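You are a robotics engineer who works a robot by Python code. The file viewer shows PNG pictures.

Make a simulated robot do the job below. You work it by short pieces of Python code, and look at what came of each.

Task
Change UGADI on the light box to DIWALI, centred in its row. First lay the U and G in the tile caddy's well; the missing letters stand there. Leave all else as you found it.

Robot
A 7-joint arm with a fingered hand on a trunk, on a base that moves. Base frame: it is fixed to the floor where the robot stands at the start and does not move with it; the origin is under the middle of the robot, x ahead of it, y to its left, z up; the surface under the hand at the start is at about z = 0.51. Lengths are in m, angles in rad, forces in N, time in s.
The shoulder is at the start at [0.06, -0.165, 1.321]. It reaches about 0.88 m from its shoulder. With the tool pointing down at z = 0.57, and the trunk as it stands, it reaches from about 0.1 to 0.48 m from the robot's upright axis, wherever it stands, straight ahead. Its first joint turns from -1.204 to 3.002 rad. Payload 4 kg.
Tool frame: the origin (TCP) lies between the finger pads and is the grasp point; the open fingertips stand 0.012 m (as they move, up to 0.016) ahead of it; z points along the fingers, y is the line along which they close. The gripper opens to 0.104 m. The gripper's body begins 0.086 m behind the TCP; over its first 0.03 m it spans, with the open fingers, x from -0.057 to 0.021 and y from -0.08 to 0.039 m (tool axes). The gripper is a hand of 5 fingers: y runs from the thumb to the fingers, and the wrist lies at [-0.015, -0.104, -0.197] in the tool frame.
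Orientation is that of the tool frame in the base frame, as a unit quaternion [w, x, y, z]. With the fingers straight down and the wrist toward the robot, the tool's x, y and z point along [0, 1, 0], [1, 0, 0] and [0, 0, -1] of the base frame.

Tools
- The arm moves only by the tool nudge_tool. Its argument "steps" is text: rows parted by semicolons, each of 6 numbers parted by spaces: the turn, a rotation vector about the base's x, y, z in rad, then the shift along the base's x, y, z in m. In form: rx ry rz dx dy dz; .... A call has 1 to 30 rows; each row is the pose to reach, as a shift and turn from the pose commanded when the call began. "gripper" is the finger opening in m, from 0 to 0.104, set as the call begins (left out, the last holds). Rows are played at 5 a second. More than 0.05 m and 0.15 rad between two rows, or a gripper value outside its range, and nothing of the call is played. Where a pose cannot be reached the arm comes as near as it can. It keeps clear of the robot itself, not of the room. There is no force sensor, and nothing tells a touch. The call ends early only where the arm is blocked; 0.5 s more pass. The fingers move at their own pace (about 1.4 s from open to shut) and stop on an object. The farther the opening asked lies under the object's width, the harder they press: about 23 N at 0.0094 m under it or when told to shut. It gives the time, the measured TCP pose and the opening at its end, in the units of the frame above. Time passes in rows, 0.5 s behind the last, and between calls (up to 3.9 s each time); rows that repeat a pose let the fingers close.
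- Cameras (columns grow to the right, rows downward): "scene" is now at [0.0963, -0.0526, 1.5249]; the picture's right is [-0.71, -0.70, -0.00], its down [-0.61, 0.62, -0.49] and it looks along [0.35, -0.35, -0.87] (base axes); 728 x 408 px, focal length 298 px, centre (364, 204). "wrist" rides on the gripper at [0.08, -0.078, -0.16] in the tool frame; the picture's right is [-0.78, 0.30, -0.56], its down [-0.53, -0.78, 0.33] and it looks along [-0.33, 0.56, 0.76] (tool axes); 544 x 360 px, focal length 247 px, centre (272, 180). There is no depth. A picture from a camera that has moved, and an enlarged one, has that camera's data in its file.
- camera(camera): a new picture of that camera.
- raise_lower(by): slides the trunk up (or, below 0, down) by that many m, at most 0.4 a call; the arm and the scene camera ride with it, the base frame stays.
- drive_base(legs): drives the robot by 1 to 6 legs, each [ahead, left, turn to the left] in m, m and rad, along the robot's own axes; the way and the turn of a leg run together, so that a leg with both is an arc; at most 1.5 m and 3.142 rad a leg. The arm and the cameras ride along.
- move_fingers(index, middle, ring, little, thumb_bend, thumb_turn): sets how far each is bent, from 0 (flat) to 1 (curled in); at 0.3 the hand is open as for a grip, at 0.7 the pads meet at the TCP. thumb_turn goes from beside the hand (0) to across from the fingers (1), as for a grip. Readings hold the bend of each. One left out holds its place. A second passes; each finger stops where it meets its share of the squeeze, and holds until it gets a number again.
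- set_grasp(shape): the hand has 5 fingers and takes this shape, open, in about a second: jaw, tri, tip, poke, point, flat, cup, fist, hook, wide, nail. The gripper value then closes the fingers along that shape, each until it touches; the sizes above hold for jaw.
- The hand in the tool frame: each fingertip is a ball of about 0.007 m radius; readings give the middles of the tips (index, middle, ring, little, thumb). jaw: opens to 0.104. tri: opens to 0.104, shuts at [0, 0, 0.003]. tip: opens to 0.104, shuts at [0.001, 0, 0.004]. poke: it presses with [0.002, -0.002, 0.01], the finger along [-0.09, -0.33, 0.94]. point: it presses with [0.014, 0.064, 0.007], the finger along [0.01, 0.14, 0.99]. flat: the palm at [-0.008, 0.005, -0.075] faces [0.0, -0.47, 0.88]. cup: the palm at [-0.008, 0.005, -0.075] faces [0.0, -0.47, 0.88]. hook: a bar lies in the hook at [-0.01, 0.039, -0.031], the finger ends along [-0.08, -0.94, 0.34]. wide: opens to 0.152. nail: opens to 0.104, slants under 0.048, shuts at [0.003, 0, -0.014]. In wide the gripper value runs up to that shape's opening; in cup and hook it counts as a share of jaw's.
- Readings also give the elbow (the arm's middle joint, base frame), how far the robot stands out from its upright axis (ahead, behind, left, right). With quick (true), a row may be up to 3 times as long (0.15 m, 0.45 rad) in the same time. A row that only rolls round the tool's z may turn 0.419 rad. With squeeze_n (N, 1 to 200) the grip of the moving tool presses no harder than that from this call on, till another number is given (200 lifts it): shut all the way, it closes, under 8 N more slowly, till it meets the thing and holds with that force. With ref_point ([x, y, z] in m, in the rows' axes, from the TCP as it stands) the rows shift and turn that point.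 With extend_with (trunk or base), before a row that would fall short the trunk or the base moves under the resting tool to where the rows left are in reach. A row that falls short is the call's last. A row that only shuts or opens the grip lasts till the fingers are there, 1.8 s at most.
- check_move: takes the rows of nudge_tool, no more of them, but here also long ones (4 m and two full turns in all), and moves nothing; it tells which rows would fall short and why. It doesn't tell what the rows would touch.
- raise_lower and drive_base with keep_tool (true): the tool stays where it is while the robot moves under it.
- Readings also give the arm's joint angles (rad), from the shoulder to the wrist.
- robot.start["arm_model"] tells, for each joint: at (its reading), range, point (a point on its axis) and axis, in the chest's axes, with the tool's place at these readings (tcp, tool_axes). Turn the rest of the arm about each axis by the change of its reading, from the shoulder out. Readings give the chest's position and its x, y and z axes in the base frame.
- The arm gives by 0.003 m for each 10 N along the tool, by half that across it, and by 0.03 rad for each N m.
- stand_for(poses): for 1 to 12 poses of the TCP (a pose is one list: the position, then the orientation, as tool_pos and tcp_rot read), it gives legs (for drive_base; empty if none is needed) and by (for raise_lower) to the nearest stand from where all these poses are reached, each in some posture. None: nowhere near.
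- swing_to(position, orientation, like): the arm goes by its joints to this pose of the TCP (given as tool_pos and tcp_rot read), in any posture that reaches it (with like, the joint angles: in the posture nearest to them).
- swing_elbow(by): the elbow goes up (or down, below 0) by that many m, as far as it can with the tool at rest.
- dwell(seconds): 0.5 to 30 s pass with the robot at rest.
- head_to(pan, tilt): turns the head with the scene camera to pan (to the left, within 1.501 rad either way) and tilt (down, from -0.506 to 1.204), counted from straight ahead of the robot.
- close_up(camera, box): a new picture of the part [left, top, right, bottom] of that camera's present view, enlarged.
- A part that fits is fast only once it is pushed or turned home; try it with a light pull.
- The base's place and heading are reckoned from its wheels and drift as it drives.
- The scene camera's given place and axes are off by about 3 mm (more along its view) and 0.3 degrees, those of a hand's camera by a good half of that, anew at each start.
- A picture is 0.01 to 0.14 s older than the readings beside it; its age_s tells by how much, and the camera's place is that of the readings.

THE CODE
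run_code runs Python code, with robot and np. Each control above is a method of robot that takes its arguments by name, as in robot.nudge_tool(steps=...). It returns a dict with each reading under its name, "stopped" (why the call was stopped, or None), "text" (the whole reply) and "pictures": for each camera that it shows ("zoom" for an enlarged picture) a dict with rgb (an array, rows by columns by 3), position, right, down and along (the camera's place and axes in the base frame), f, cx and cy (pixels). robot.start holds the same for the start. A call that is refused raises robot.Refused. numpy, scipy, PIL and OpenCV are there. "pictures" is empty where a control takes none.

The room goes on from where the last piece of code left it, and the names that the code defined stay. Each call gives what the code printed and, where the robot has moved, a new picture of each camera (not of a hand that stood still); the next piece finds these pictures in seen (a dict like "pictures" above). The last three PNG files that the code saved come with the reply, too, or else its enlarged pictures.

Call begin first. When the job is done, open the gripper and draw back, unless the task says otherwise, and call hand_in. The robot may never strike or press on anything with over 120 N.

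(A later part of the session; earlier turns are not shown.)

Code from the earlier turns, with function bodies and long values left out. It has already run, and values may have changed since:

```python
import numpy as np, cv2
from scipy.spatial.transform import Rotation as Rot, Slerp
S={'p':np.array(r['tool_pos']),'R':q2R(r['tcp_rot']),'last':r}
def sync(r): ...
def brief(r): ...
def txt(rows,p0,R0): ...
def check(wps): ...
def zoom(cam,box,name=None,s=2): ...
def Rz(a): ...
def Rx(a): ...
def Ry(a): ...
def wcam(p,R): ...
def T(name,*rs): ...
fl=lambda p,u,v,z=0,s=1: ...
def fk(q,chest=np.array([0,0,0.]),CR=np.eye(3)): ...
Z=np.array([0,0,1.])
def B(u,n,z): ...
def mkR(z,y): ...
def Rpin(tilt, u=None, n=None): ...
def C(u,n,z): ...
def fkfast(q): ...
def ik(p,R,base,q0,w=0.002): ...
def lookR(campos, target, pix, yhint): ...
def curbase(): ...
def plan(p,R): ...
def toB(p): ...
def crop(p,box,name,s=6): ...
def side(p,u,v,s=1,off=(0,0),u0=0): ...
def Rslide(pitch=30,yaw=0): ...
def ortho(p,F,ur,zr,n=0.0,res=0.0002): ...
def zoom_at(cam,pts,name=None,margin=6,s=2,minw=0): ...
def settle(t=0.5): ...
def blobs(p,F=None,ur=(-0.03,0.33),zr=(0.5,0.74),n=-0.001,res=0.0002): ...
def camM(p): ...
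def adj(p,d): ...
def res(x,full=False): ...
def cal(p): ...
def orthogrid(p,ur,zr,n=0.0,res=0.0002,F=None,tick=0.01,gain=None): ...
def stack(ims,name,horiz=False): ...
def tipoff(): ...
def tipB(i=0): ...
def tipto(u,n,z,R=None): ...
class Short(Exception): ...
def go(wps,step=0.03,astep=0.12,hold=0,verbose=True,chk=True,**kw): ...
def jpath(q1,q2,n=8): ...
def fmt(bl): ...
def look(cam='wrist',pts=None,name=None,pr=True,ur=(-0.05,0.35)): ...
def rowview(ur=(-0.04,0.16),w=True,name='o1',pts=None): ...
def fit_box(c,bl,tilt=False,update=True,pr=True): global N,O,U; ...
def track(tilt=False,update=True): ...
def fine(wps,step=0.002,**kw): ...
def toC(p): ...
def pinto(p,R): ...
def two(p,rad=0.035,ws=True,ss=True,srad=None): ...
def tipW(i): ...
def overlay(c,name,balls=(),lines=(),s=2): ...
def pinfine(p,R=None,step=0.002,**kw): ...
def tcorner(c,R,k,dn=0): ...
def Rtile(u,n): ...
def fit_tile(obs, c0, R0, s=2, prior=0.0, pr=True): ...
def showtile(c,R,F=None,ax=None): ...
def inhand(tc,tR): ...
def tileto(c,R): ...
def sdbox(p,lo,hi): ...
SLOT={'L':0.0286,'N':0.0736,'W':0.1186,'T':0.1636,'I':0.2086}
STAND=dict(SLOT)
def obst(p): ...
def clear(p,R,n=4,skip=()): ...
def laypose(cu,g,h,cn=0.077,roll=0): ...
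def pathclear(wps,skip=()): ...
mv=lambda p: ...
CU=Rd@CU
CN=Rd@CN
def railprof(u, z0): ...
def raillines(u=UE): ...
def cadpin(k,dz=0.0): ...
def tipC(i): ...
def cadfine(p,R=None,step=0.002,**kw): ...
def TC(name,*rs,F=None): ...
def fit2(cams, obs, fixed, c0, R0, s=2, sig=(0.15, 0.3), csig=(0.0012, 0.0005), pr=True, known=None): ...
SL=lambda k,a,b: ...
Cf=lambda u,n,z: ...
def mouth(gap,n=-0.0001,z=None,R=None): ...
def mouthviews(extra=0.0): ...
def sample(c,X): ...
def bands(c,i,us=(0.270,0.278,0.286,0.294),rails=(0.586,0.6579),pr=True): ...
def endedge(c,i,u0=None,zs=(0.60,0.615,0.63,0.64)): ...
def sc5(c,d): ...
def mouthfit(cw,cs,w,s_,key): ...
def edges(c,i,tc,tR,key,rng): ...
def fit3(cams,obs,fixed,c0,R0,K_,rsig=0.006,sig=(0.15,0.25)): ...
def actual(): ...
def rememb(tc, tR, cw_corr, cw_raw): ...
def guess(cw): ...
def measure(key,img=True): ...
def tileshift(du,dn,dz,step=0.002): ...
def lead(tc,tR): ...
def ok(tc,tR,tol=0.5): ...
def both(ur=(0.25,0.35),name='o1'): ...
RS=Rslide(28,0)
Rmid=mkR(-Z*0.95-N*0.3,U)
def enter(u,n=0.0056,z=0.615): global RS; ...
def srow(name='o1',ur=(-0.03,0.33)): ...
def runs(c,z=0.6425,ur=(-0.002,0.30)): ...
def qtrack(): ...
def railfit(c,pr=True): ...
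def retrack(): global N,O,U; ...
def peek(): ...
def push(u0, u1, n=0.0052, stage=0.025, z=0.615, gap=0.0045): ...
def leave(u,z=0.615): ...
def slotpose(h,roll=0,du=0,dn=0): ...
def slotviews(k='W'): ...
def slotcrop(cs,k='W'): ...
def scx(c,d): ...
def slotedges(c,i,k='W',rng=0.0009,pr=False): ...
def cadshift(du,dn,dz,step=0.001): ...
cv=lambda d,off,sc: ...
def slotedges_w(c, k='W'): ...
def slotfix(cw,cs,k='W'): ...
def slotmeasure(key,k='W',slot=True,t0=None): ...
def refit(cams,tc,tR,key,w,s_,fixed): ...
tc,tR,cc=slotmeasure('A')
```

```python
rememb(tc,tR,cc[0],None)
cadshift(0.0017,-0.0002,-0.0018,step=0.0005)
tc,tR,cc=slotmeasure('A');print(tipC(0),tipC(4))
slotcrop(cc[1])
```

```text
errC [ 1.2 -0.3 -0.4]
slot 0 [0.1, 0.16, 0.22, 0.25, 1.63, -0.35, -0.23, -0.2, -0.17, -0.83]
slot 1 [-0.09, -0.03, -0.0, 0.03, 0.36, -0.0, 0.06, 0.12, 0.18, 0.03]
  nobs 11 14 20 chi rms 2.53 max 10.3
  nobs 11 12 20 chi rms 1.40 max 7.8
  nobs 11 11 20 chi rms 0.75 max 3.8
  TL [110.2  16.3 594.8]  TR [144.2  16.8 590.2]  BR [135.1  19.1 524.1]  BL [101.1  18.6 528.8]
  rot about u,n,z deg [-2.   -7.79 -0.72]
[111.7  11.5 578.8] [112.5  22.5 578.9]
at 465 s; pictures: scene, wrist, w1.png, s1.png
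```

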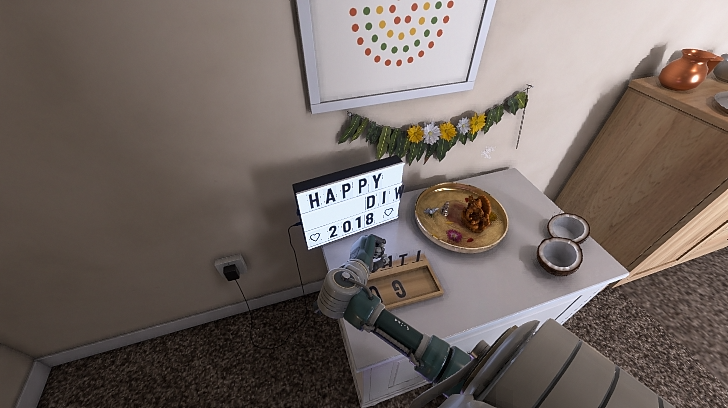

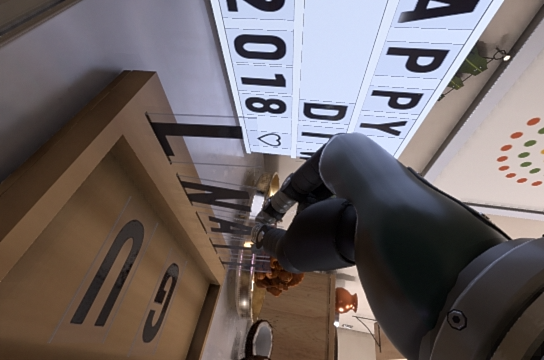

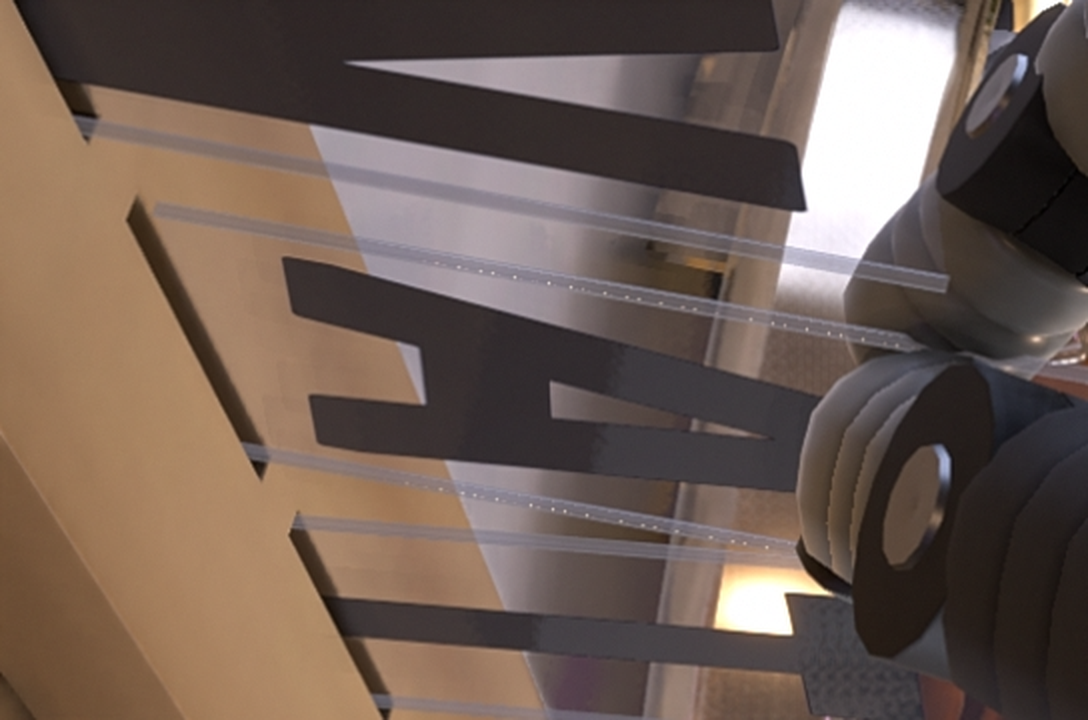

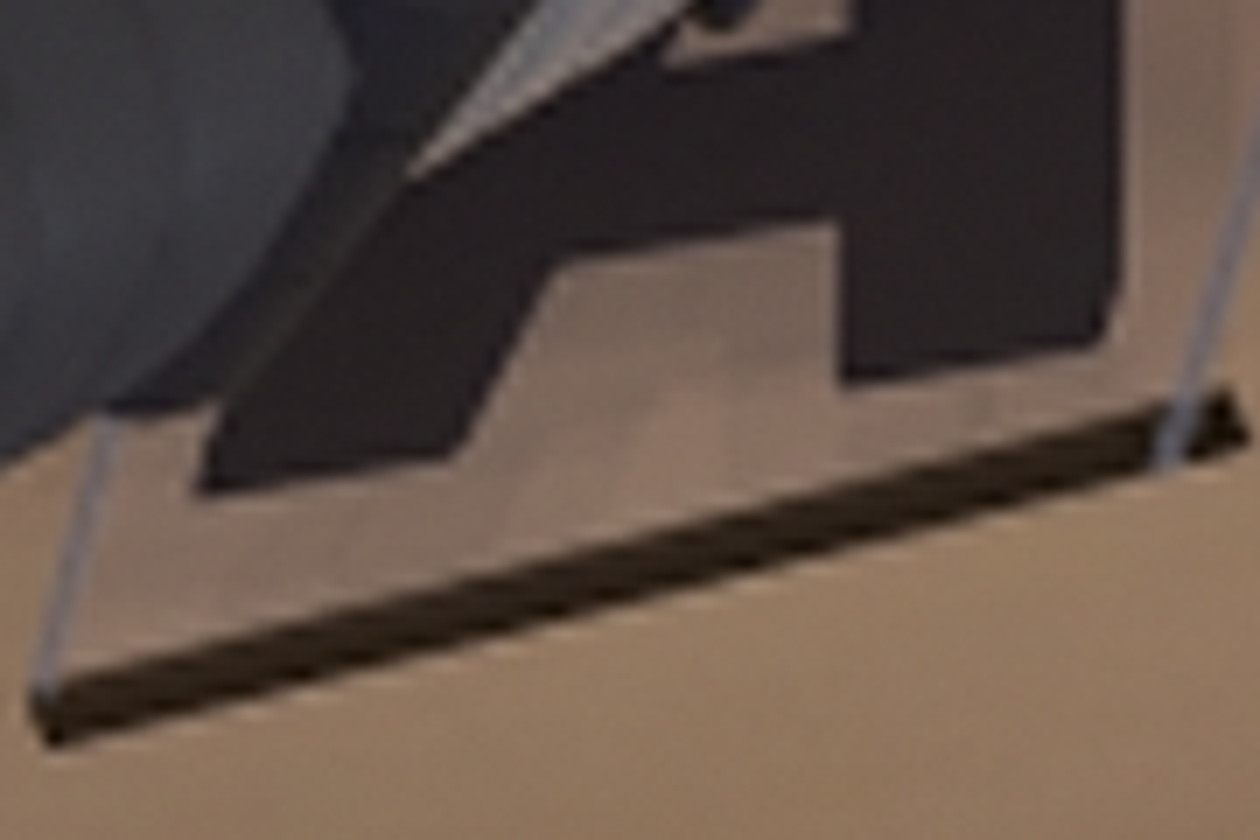

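```python
rememb(tc,tR,cc[0],None)
cadshift(0.0005,0.0005,-0.0005,step=0.0005)
cadshift(0,0,-0.0025,step=0.0005)
tc,tR,cc=slotmeasure('A');print(tipC(0),tipC(4))
slotcrop(cc[1])
```

```text
errC [ 0.7 -0.9  0.2]
errC [-0.3  0.1  0.1]
slot 0 [-0.77, -0.71, -0.68, -0.53, -1.49, 0.58, 0.58, 0.64, 0.7, 2.14]
slot 1 [-0.15, -0.06, -0.06, 0.42, 0.06, 0.06, 0.15, 0.24, -0.15]
  nobs 10 13 19 chi rms 4.48 max 24.4
  nobs 10 13 19 chi rms 1.69 max 9.2
  nobs 10 11 19 chi rms 0.42 max 1.2
  TL [110.8  16.6 593.2]  TR [144.8  17.1 588.2]  BR [135.   19.7 522.2]  BL [101.1  19.2 527.2]
  rot about u,n,z deg [-2.23 -8.42 -0.67]
[110.7  12.5 576.3] [111.4  23.9 577.5]
at 468 s; pictures: scene, wrist, w1.png, s1.png
```

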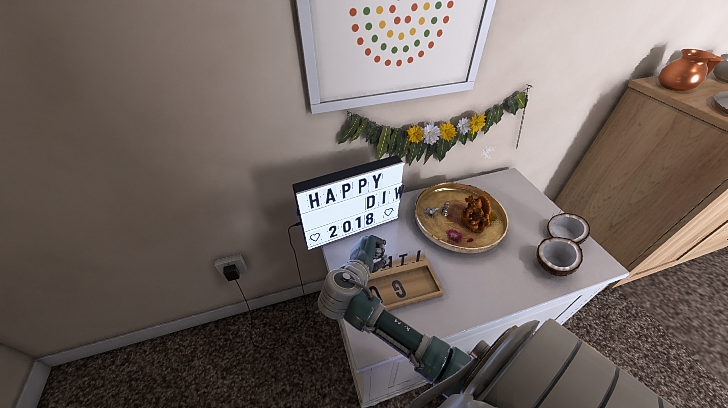

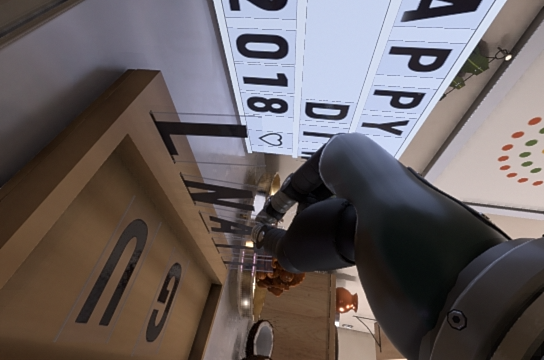

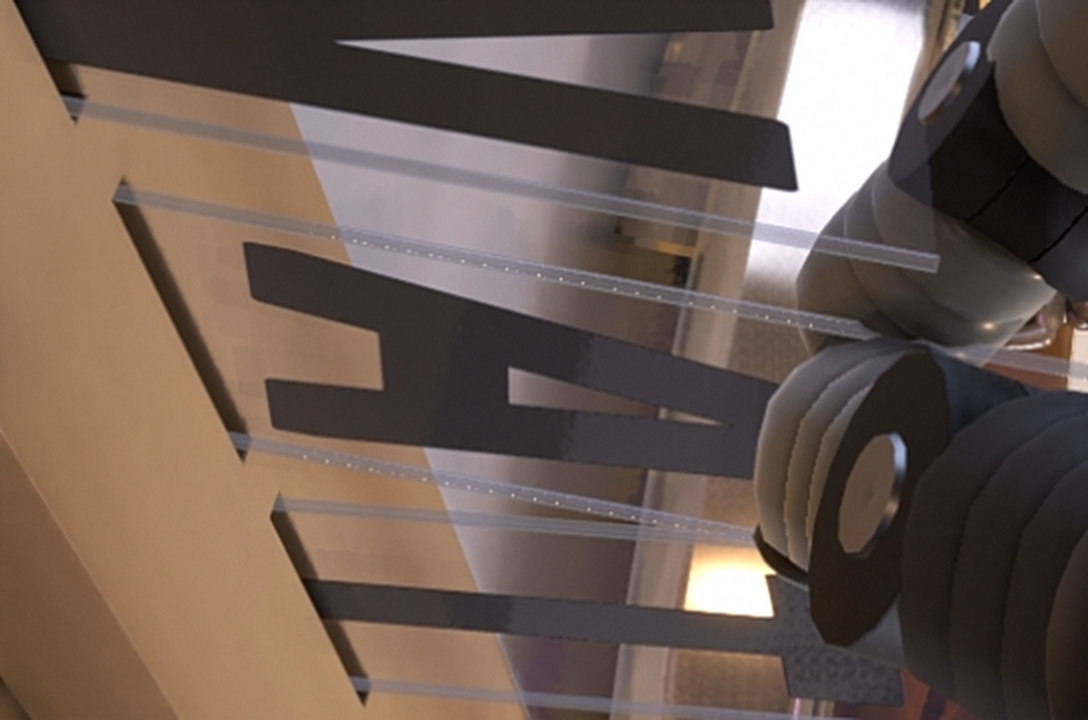

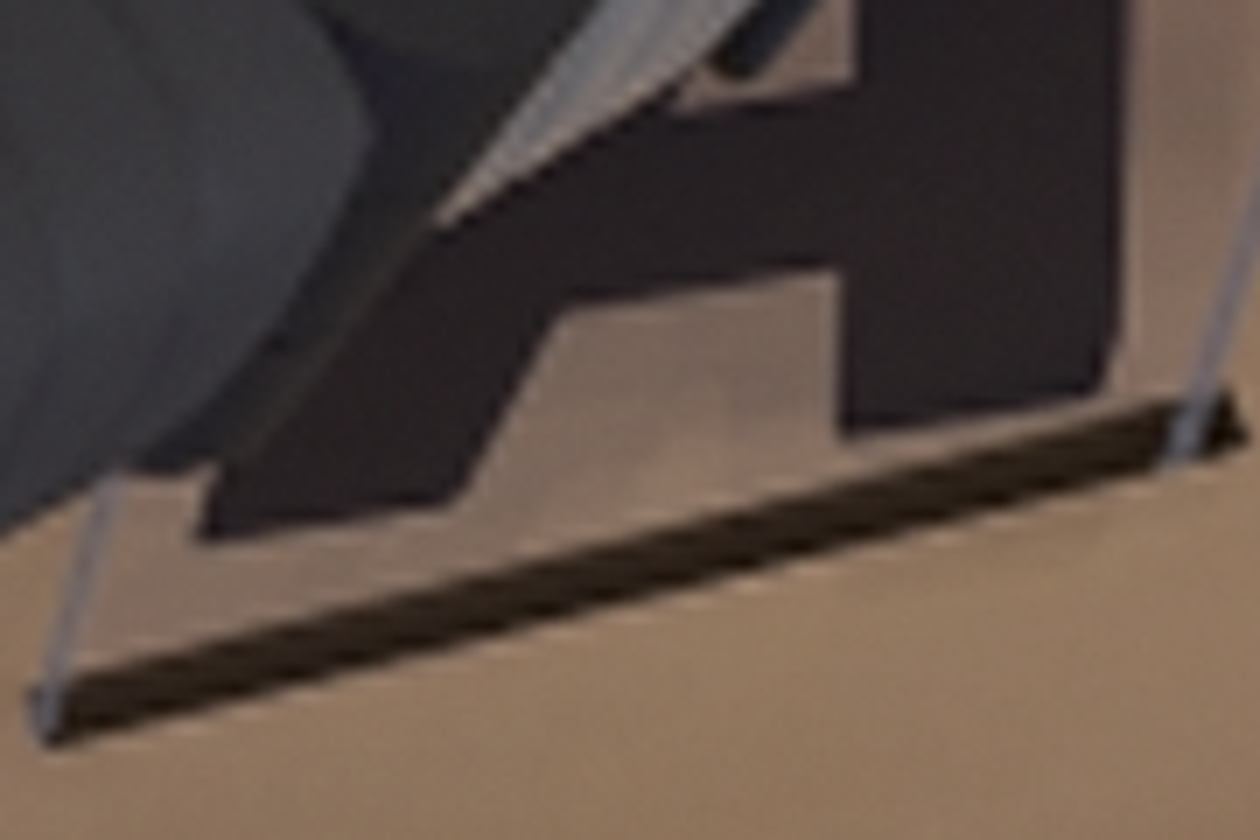

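```python
rememb(tc,tR,cc[0],None)
def rotabout(P,rv,shift=np.zeros(3)):
    Rr=Rot.from_rotvec(rv).as_matrix();return (P+Rr@(S['p']-P)+shift,Rr@S['R'])
P=tcorner(tc,tR,'BR')
wp=rotabout(P,CN*np.radians(4),0.0007*CU);print(clear(*wp))
go([wp],step=0.0005,astep=0.008,verbose=False);settle(0.7)
tc,tR,cc=slotmeasure('A');print(tipC(0),tipC(4))
slotcrop(cc[1])
```

```text
[(4.8, 'iDIP', 'tileN'), (8.2, 'mPIP', 'tileN'), (9.9, 'iTip', 'tileN'), (10.3, 'tIP', 'tileN')]
slot 0 [-0.41, -0.11, -0.08, 0.04, 1.15, -0.11, -0.08, -0.02, 0.01, -0.53]
slot 1 [-0.18, -0.09, -0.03, -0.03, 0.24, 0.06, 0.09, 0.18, 0.21, -0.12]
  nobs 11 13 20 chi rms 7.00 max 27.5
  nobs 11 13 20 chi rms 2.12 max 8.8
  nobs 10 11 20 chi rms 0.44 max 1.5
  TL [109.4  19.4 593.5]  TR [143.4  19.  589.2]  BR [134.9  18.9 523. ]  BL [100.9  19.3 527.4]
  rot about u,n,z deg [ 0.14 -7.32  0.58]
[107.3  15.9 573.5] [108.4  27.  573.5]
at 471 s; pictures: scene, wrist, w1.png, s1.png
```

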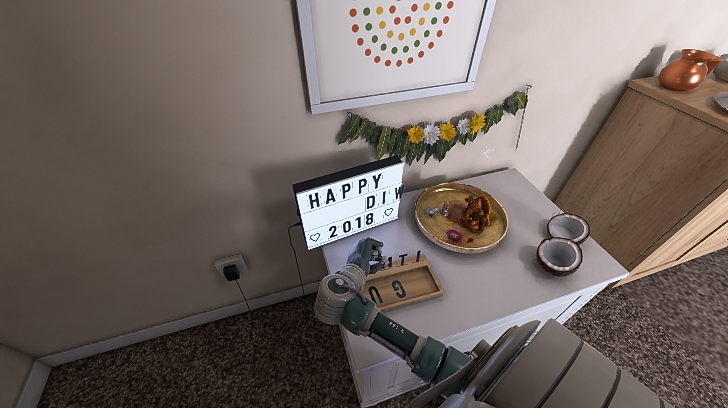

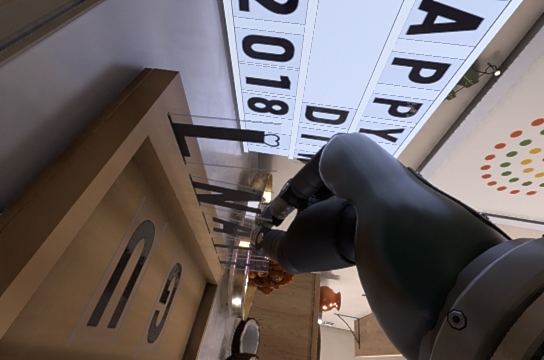

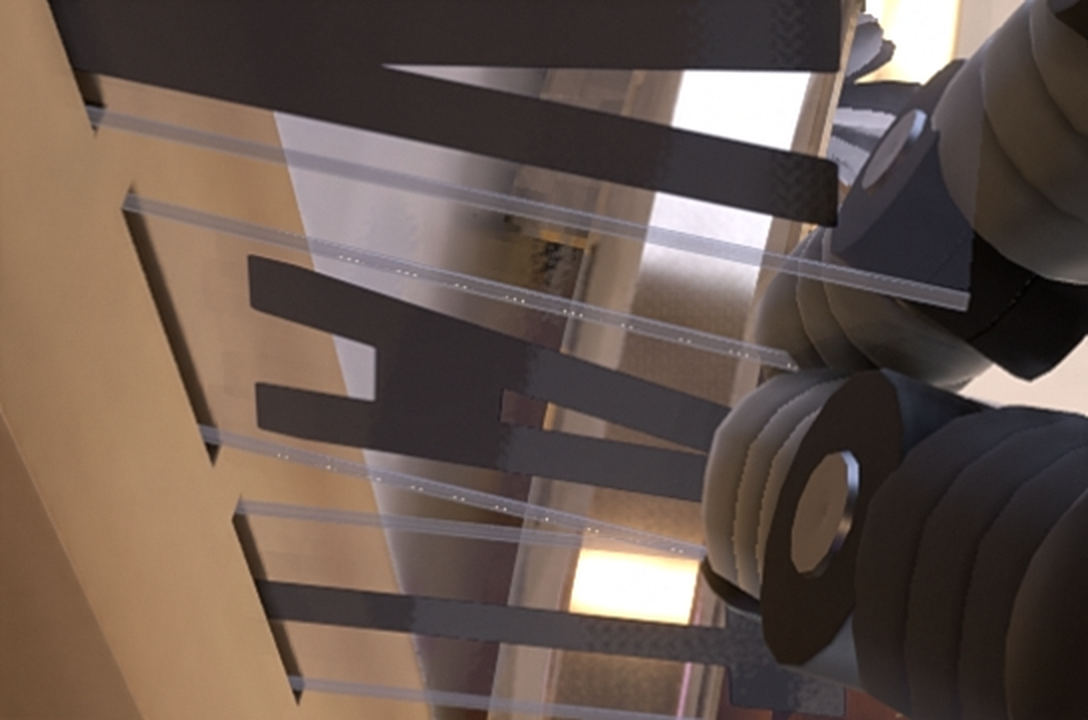

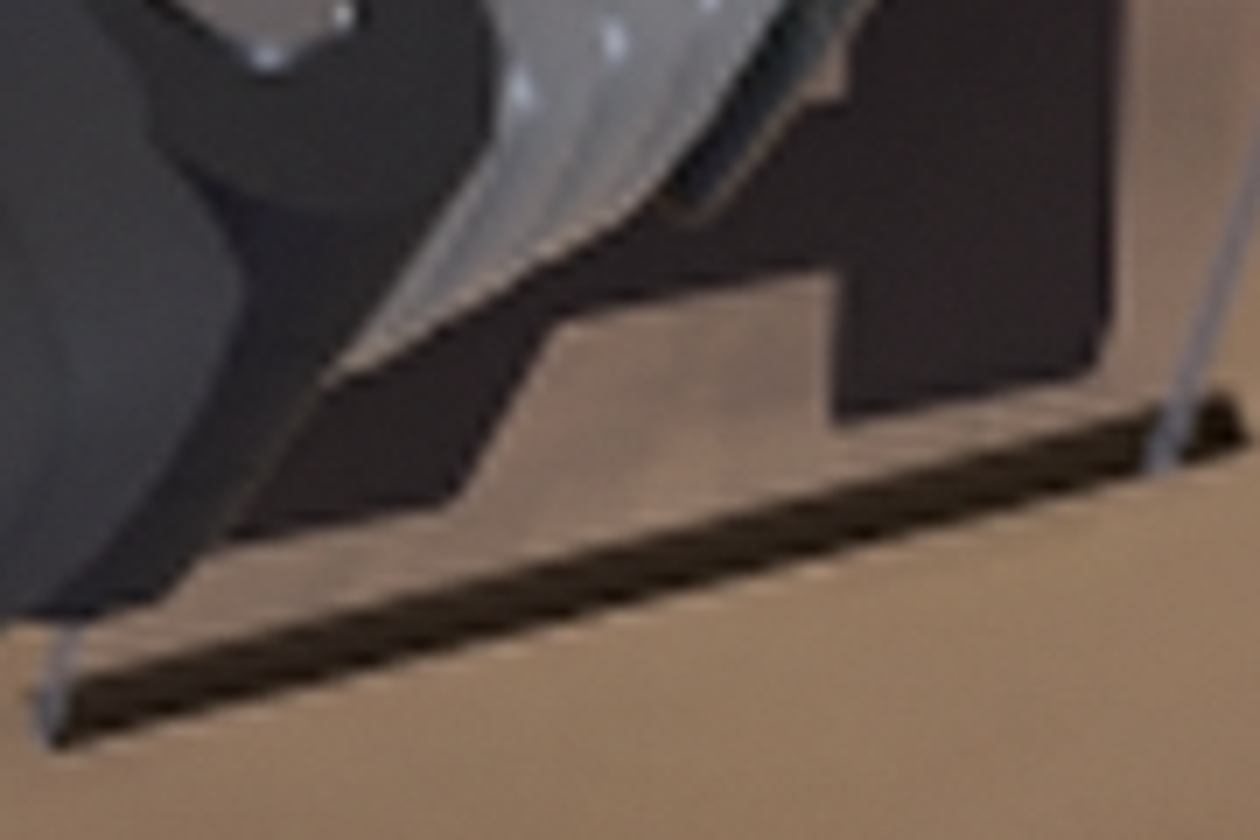

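```python
rememb(tc,tR,cc[0],None)
cadshift(0.0003,0,0.0015,step=0.0005)
cadshift(0.0009,0,0,step=0.0005)
tc,tR,cc=slotmeasure('A');print(tipC(0),tipC(4))
slotcrop(cc[1])
```

```text
errC [-0.6 -0.3 -1.1]
errC [-1.   0.1 -1. ]
slot 0 [0.4, 0.43, 0.49, 0.7, -0.59, -0.68, -0.65, -0.59, -0.53, 1.0]
slot 1 [-0.18, -0.12, -0.06, -0.06, 0.3, 0.12, 0.12, 0.18, 0.27, 0.09]
  nobs 12 13 20 chi rms 2.23 max 13.1
  nobs 10 13 20 chi rms 1.02 max 6.0
  nobs 10 12 20 chi rms 0.43 max 1.1
  TL [109.9  16.9 594.6]  TR [144.   17.2 590.4]  BR [135.8  18.9 524.2]  BL [101.8  18.7 528.4]
  rot about u,n,z deg [-1.52 -7.02 -0.33]
[109.5  12.4 575.6] [109.8  24.6 575.5]
at 475 s; pictures: scene, wrist, w1.png, s1.png
```

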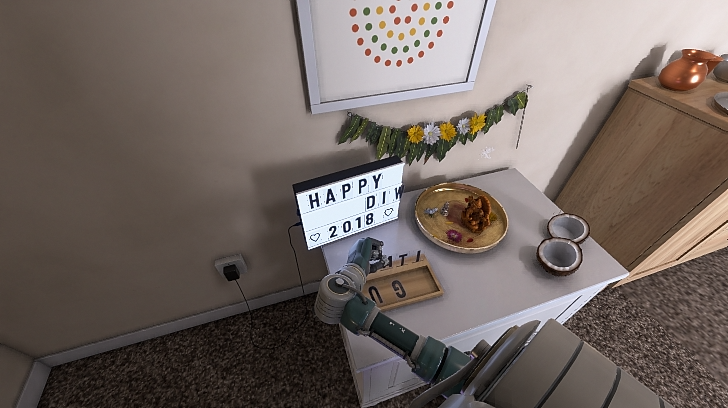

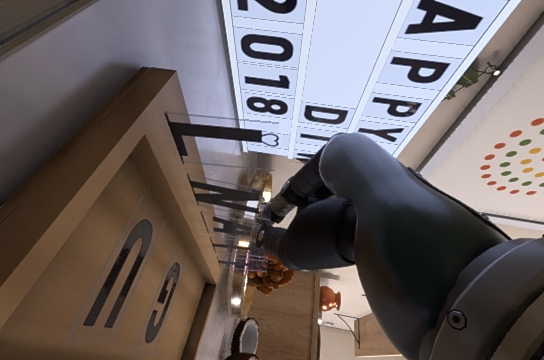

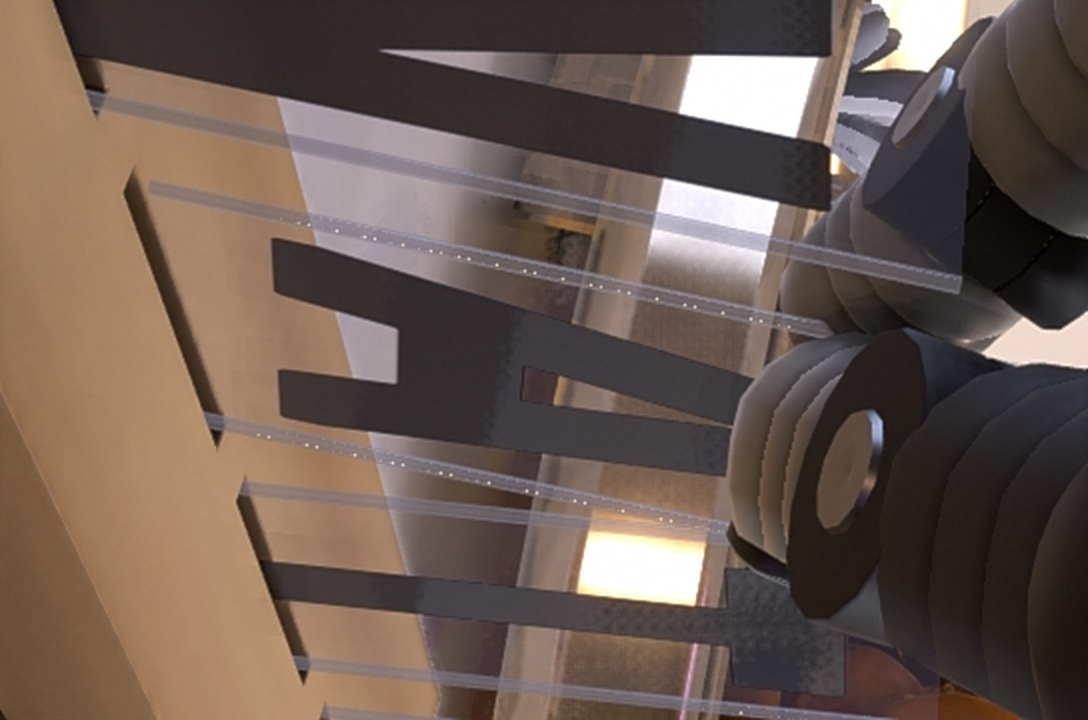

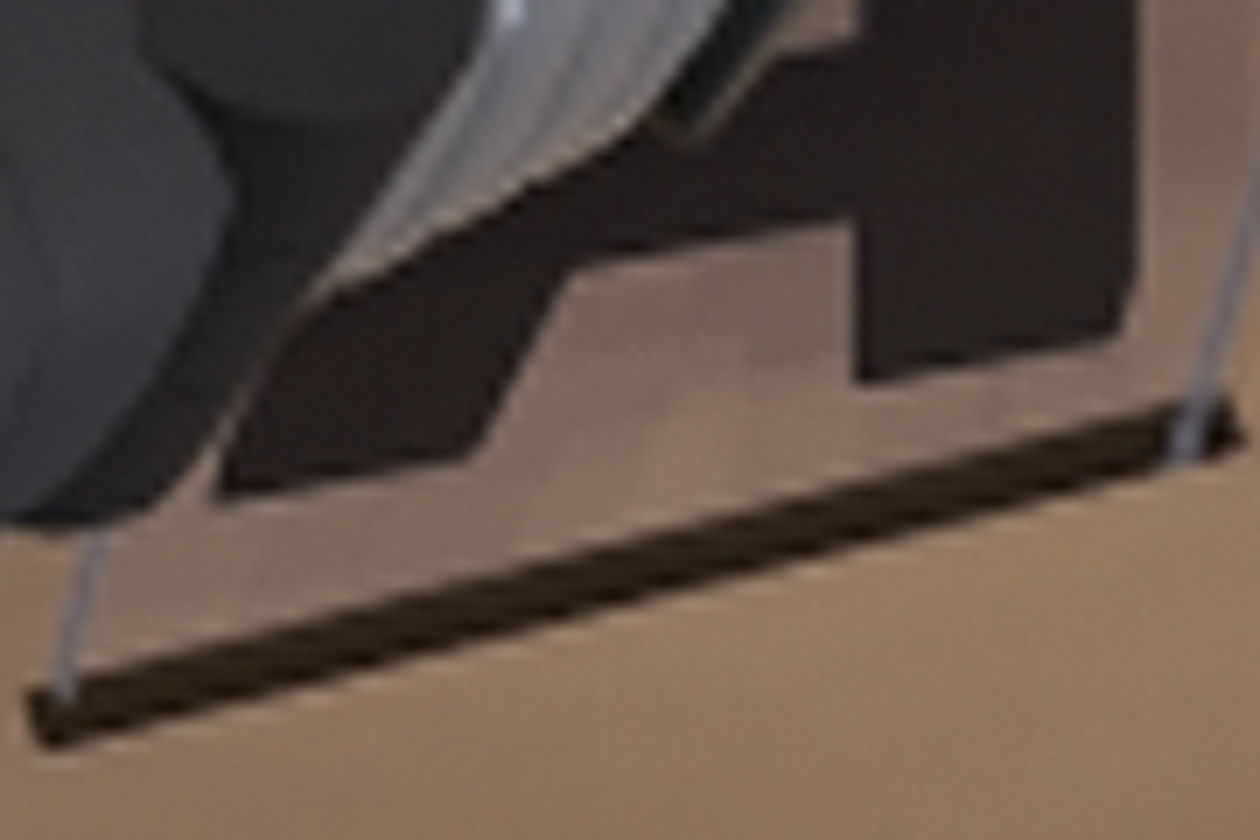

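```python
rememb(tc,tR,cc[0],None)
cadshift(0.0002,0.0003,-0.003,step=0.0005)
tc,tR,cc=slotmeasure('A');print(tipC(0),tipC(4))
slotcrop(cc[1])
```

```text
errC [-0.7  1.  -0.6]
slot 0 [0.01, 0.1, 0.13, 0.25, 0.55, -0.5, -0.29, -0.23, -0.2, 0.01]
slot 1 [-0.15, -0.12, -0.06, 0.36, 0.09, 0.12, 0.21, 0.24, 0.09]
  nobs 11 13 19 chi rms 2.92 max 9.3
  nobs 9 12 19 chi rms 2.55 max 9.1
  nobs 8 11 19 chi rms 1.71 max 6.4
  TL [113.6  15.2 591.8]  TR [146.8  17.4 583.4]  BR [130.2  21.4 518.9]  BL [ 97.   19.2 527.3]
  rot about u,n,z deg [ -3.88 -14.26  -3.33]
[110.   13.6 573. ] [110.3  25.8 572.9]
at 477 s; pictures: scene, wrist, w1.png, s1.png
```

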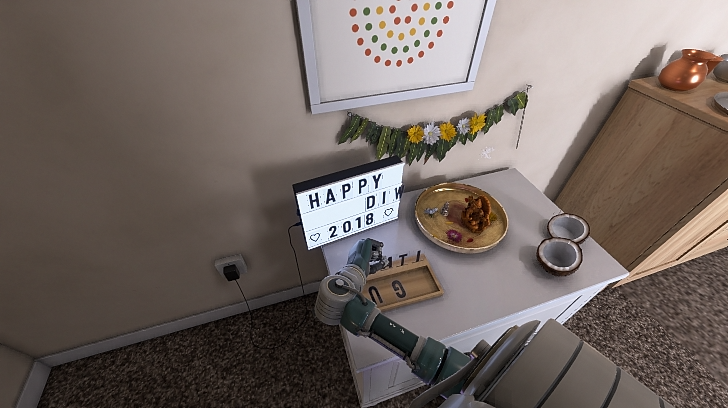

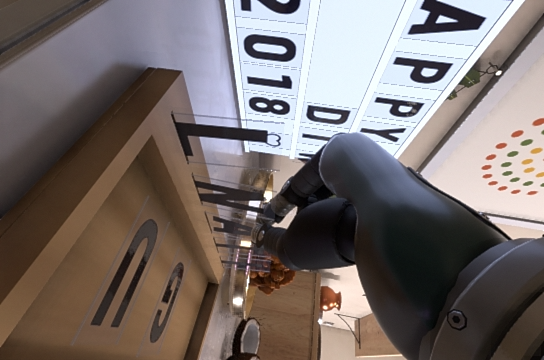

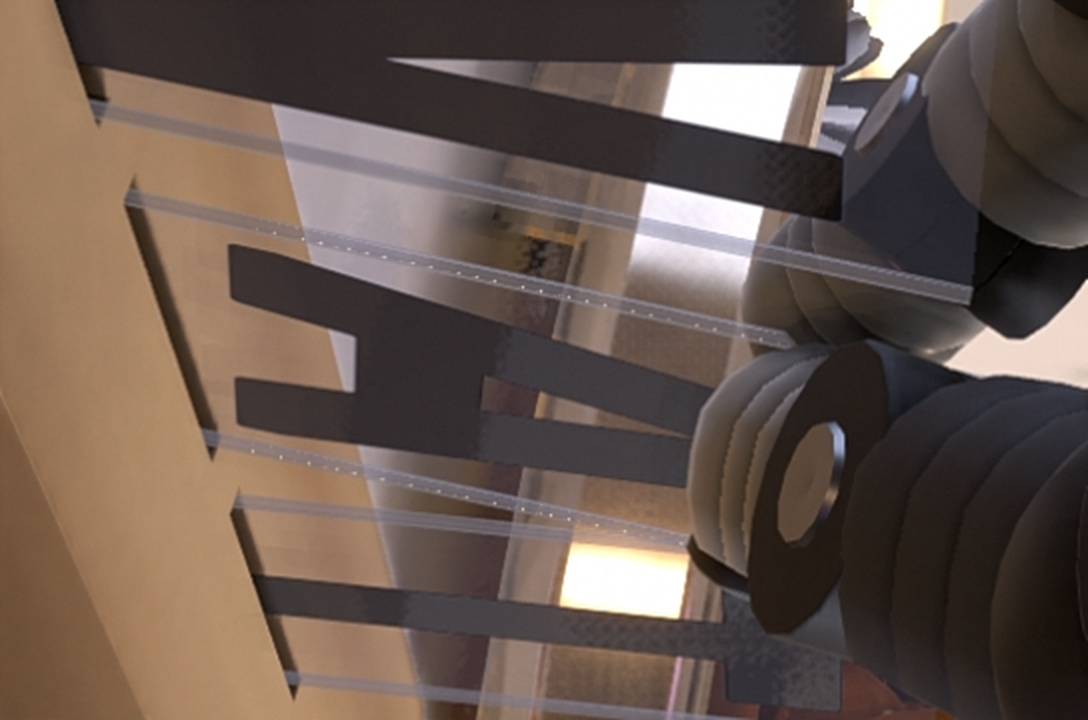

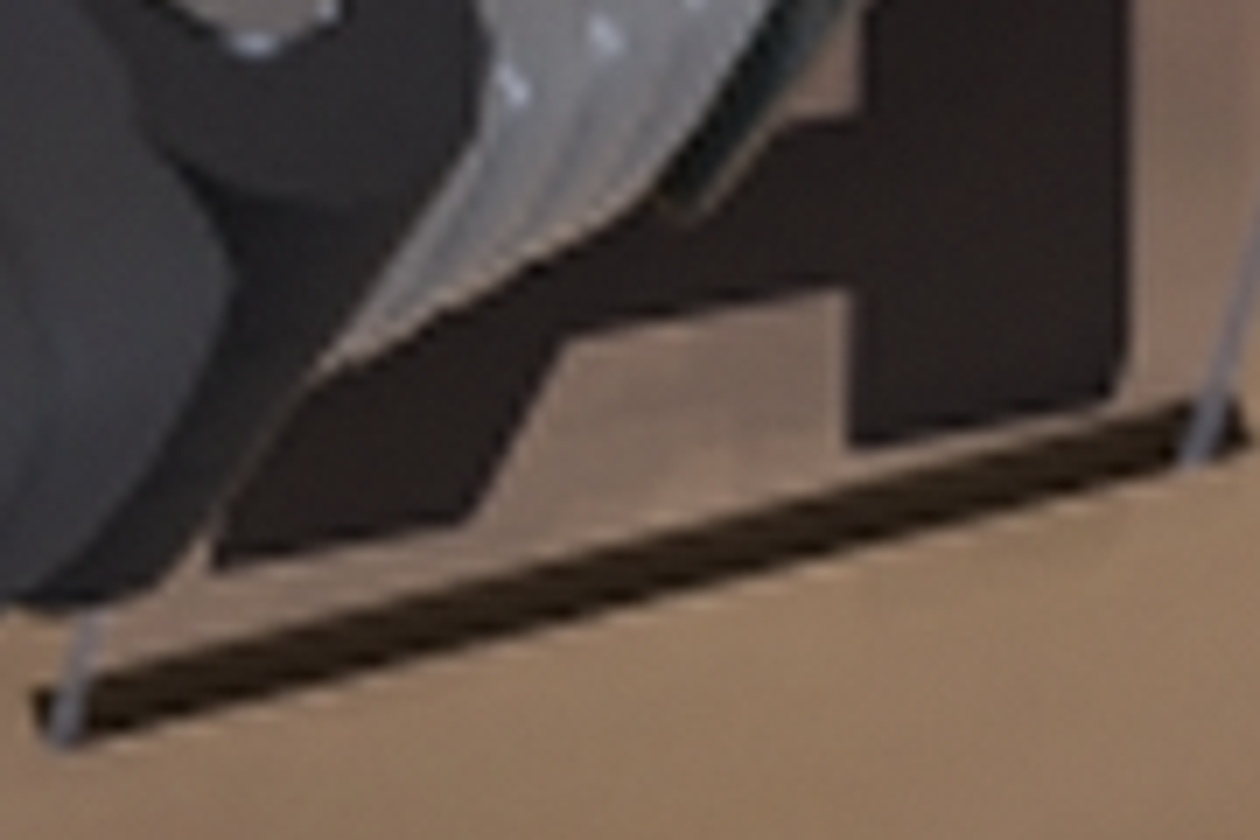

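```python
r=go([(S['p'],None)],hold=4,gripper=0.006,verbose=False);r=settle(0.8);print(r['finger_gap'],tipC(0),tipC(4))
cw,cs=slotviews('W');overlay(cs,'o2')
```

```text
0.0039 [110.2   8.9 572.9] [110.2  30.7 572.2]
at 480 s; pictures: scene, wrist, w1.png, s1.png, o2.png
```

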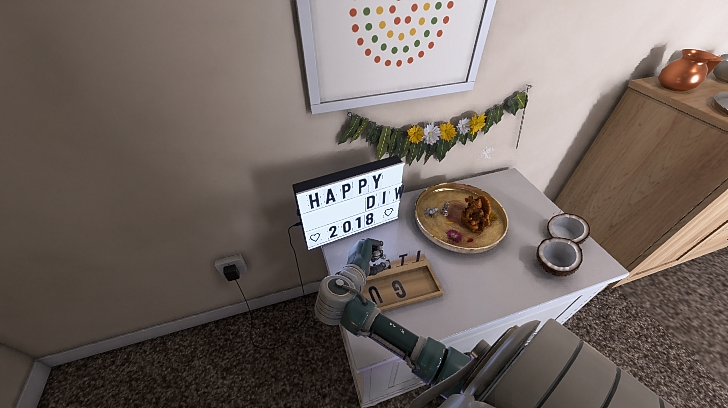

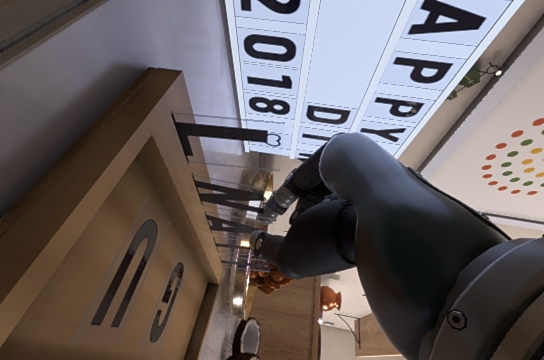

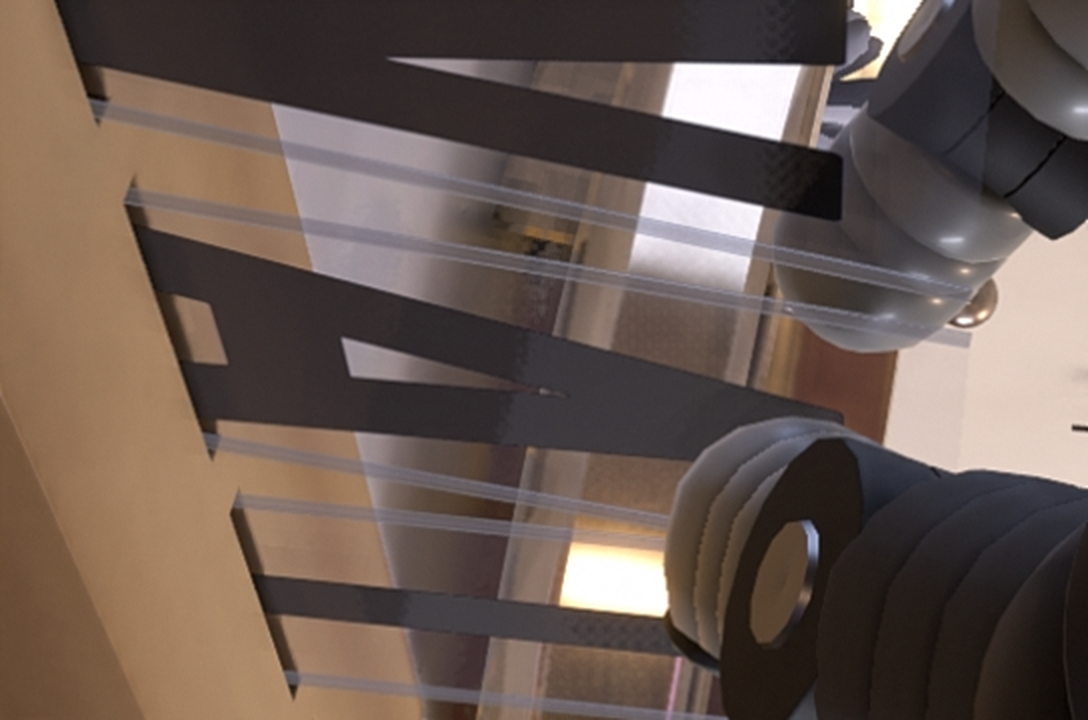

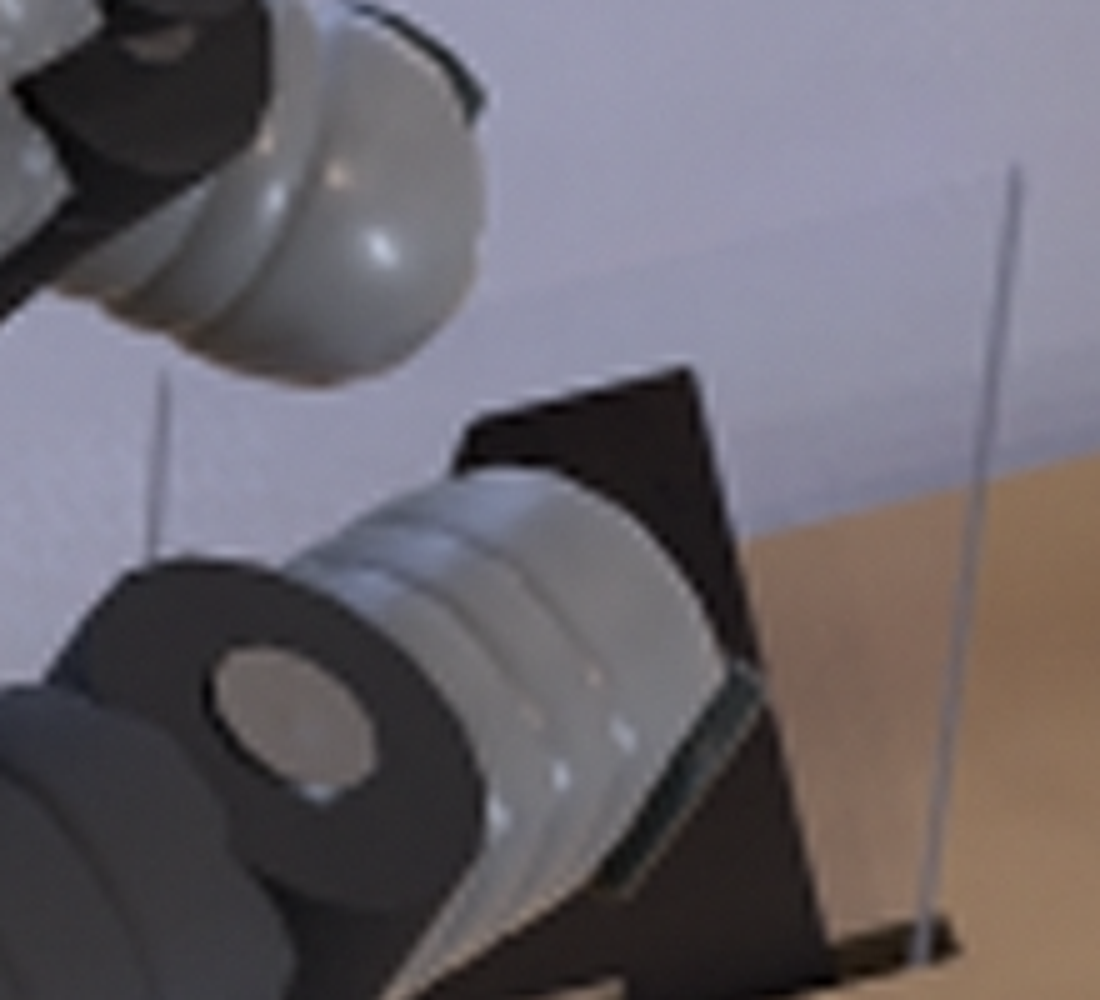

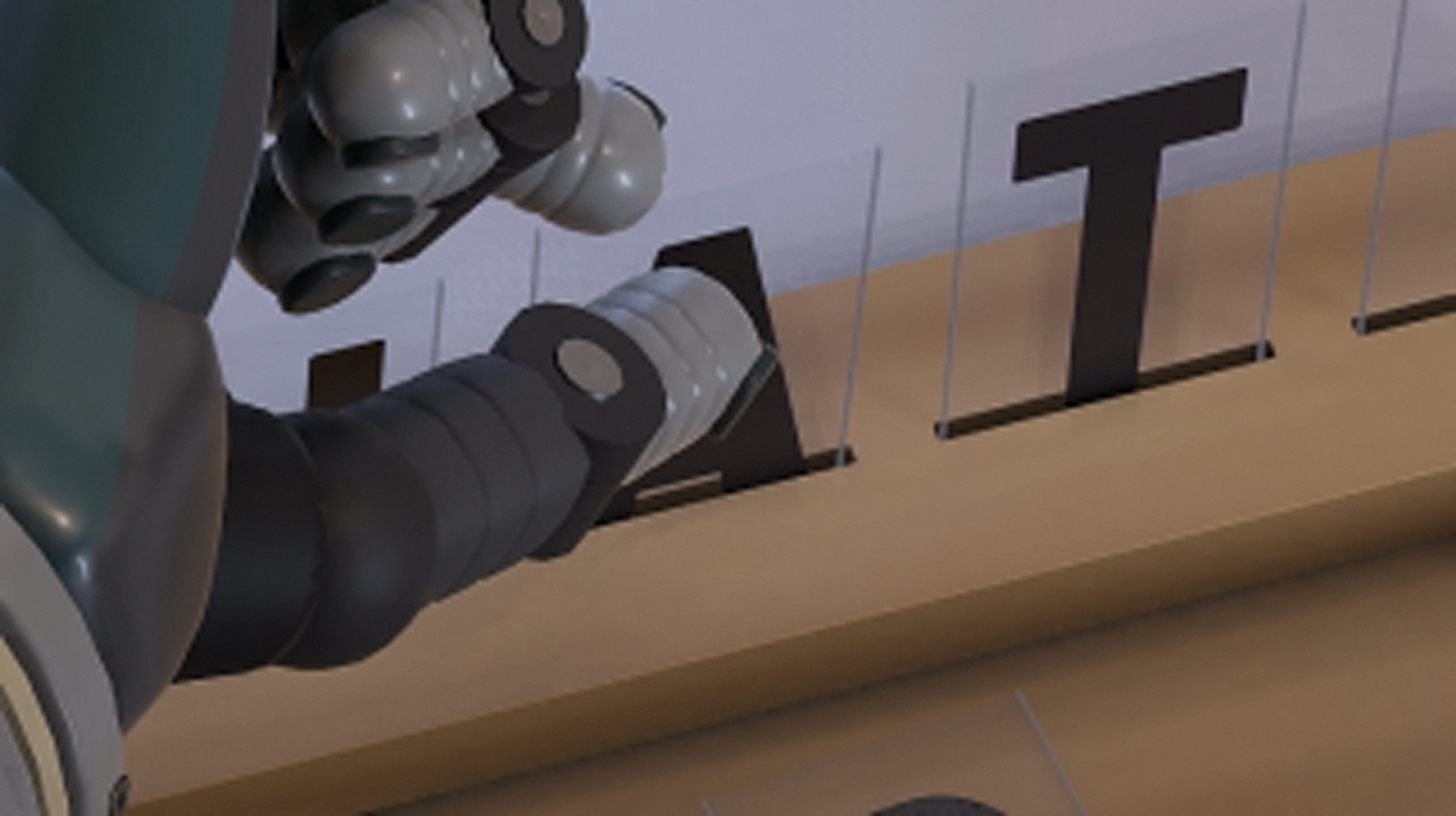

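```python
go([(S['p']+0.02*Z,None)],step=0.002,verbose=False)
go([(S['p']+0.03*Z,None)],step=0.008,verbose=False);r=settle();print(r['text'])
STAND['W']=SLOT['W']
print(clear(S['p'],S['R']),toB(S['p']))
print(Rot.from_matrix(Rmid).as_quat(),Rot.from_matrix(RS).as_quat())
```

```text
t: 483.8
tool_pos: [0.4158, -0.5052, 0.6253]
tcp_rot: [0.318, 0.737, 0.482, -0.352]
finger_gap: 0.0039
shape: tip
bend: [0.66, 0.93, 0.95, 0.96, 0.68, 1.0]
fingertips: [[0.0012, 0.0099, 0.0054], [-0.0088, -0.0036, -0.047], [-0.0247, -0.0067, -0.0544], [-0.0362, -0.0075, -0.0616], [0.0001, -0.0117, 0.0032]]
joint angles: [-0.045, 0.384, -0.248, 1.955, -0.831, -1.59, 0.255]
elbow: [0.0548, -0.4236, 0.6821]
trunk travel left (down, up): [-0.493, 0.417]
robot x, y, heading: [-0.0104, -0.1362, -0.001]
stands out: [0.483, 0.24, 0.24, 0.388]
chest position: [-0.0073, -0.1376, 0.9979]
chest axes: [[1.0, 0.0006, -0.0012], [-0.0006, 1.0, 0.0024], [0.0012, -0.0024, 1.0]]
head pan, tilt: [-0.681, 0.78]
[(32.0, 'iTip', 'tileW'), (33.0, 'tTip', 'tileW'), (36.3, 'iTip', 'tileN'), (37.5, 'tTip', 'tileN')] [0.1615 0.165  0.6262]
[ 0.9813 -0.1176  0.1513  0.0181] [ 0.8512 -0.1007  0.5115  0.0605]
at 484 s; pictures: scene, wrist
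```

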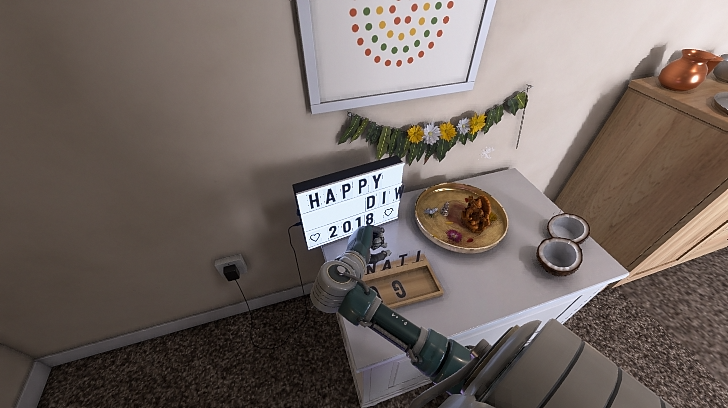

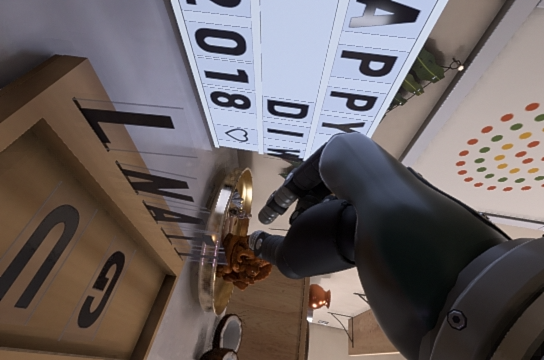

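```python
RS=Rslide(28,0)
wps=[(B(0.17,0.16,0.68),S['R']),(B(0.18,0.14,0.71),Rpin(0)),(B(0.14,0.12,0.70),Rz(-0.8)@Rpin(0)),(B(0.11,0.11,0.68),Rmid),tipto(0.16,0.10,0.67)]
pathclear(wps)
for w_ in wps:
    r=go([w_],verbose=False);print(r['joint angles'],r['elbow'])
r=robot.set_grasp(shape='point');S['last']=r;r=settle(0.8);print(r['text'])
c=retrack();print(runs(c))
```

```text
path clear (48.6, 'lPIP', 'tileL')
[0.01, 0.419, -0.213, 2.066, -0.771, -1.676, 0.12] [0.073, -0.4352, 0.6831]
[0.129, 0.365, 0.539, 2.11, 0.407, -1.738, -0.068] [0.1078, -0.4301, 0.6861]
[0.276, 0.213, 0.213, 2.056, -0.328, -1.89, 0.635] [0.1638, -0.3761, 0.6858]
[0.311, -0.019, 0.162, 1.941, -0.787, -1.881, 1.368] [0.174, -0.2964, 0.6807]
[-0.129, 0.216, -0.12, 2.012, -0.869, -1.309, 2.403] [0.0296, -0.3699, 0.6669]
t: 494.9
tool_pos: [0.4871, -0.4569, 0.6572]
tcp_rot: [0.062, 0.851, -0.103, 0.511]
finger_gap: 0.0002
shape: point
bend: [0.29, 1.0, 1.0, 1.0, 0.99, 0.87]
fingertips: [[0.0151, 0.0625, 0.001], [-0.0097, -0.0072, -0.0564], [-0.0253, -0.0099, -0.0628], [-0.0368, -0.009, -0.0668], [0.0179, 0.0306, -0.028]]
joint angles: [-0.129, 0.216, -0.119, 2.016, -0.867, -1.311, 2.4]
elbow: [0.0296, -0.3699, 0.6669]
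trunk travel left (down, up): [-0.493, 0.417]
robot x, y, heading: [-0.0104, -0.1362, -0.001]
stands out: [0.499, 0.24, 0.24, 0.393]
chest position: [-0.0086, -0.1379, 0.9984]
chest axes: [[1.0, 0.0006, -0.001], [-0.0006, 1.0, 0.0022], [0.001, -0.0022, 1.0]]
head pan, tilt: [-0.681, 0.78]
rails: n=44 dnL 0.81 dnR 1.05 rms 0.11 upper-lower 0.20
moved since last L [-0.2  0.1] R [-0.2  0.1] | total L [ 9.4 -2.7] R [ 1.6 -0.9]
mid (203.5,620.8,983) (246.2,620.8,439)
[(-2.0, 1.4), (190.3, 213.2), (241.8, 250.5), (281.4, 287.9), (293.4, 299.9)]
at 495 s; pictures: scene, wrist, 1049_zoom.png
```

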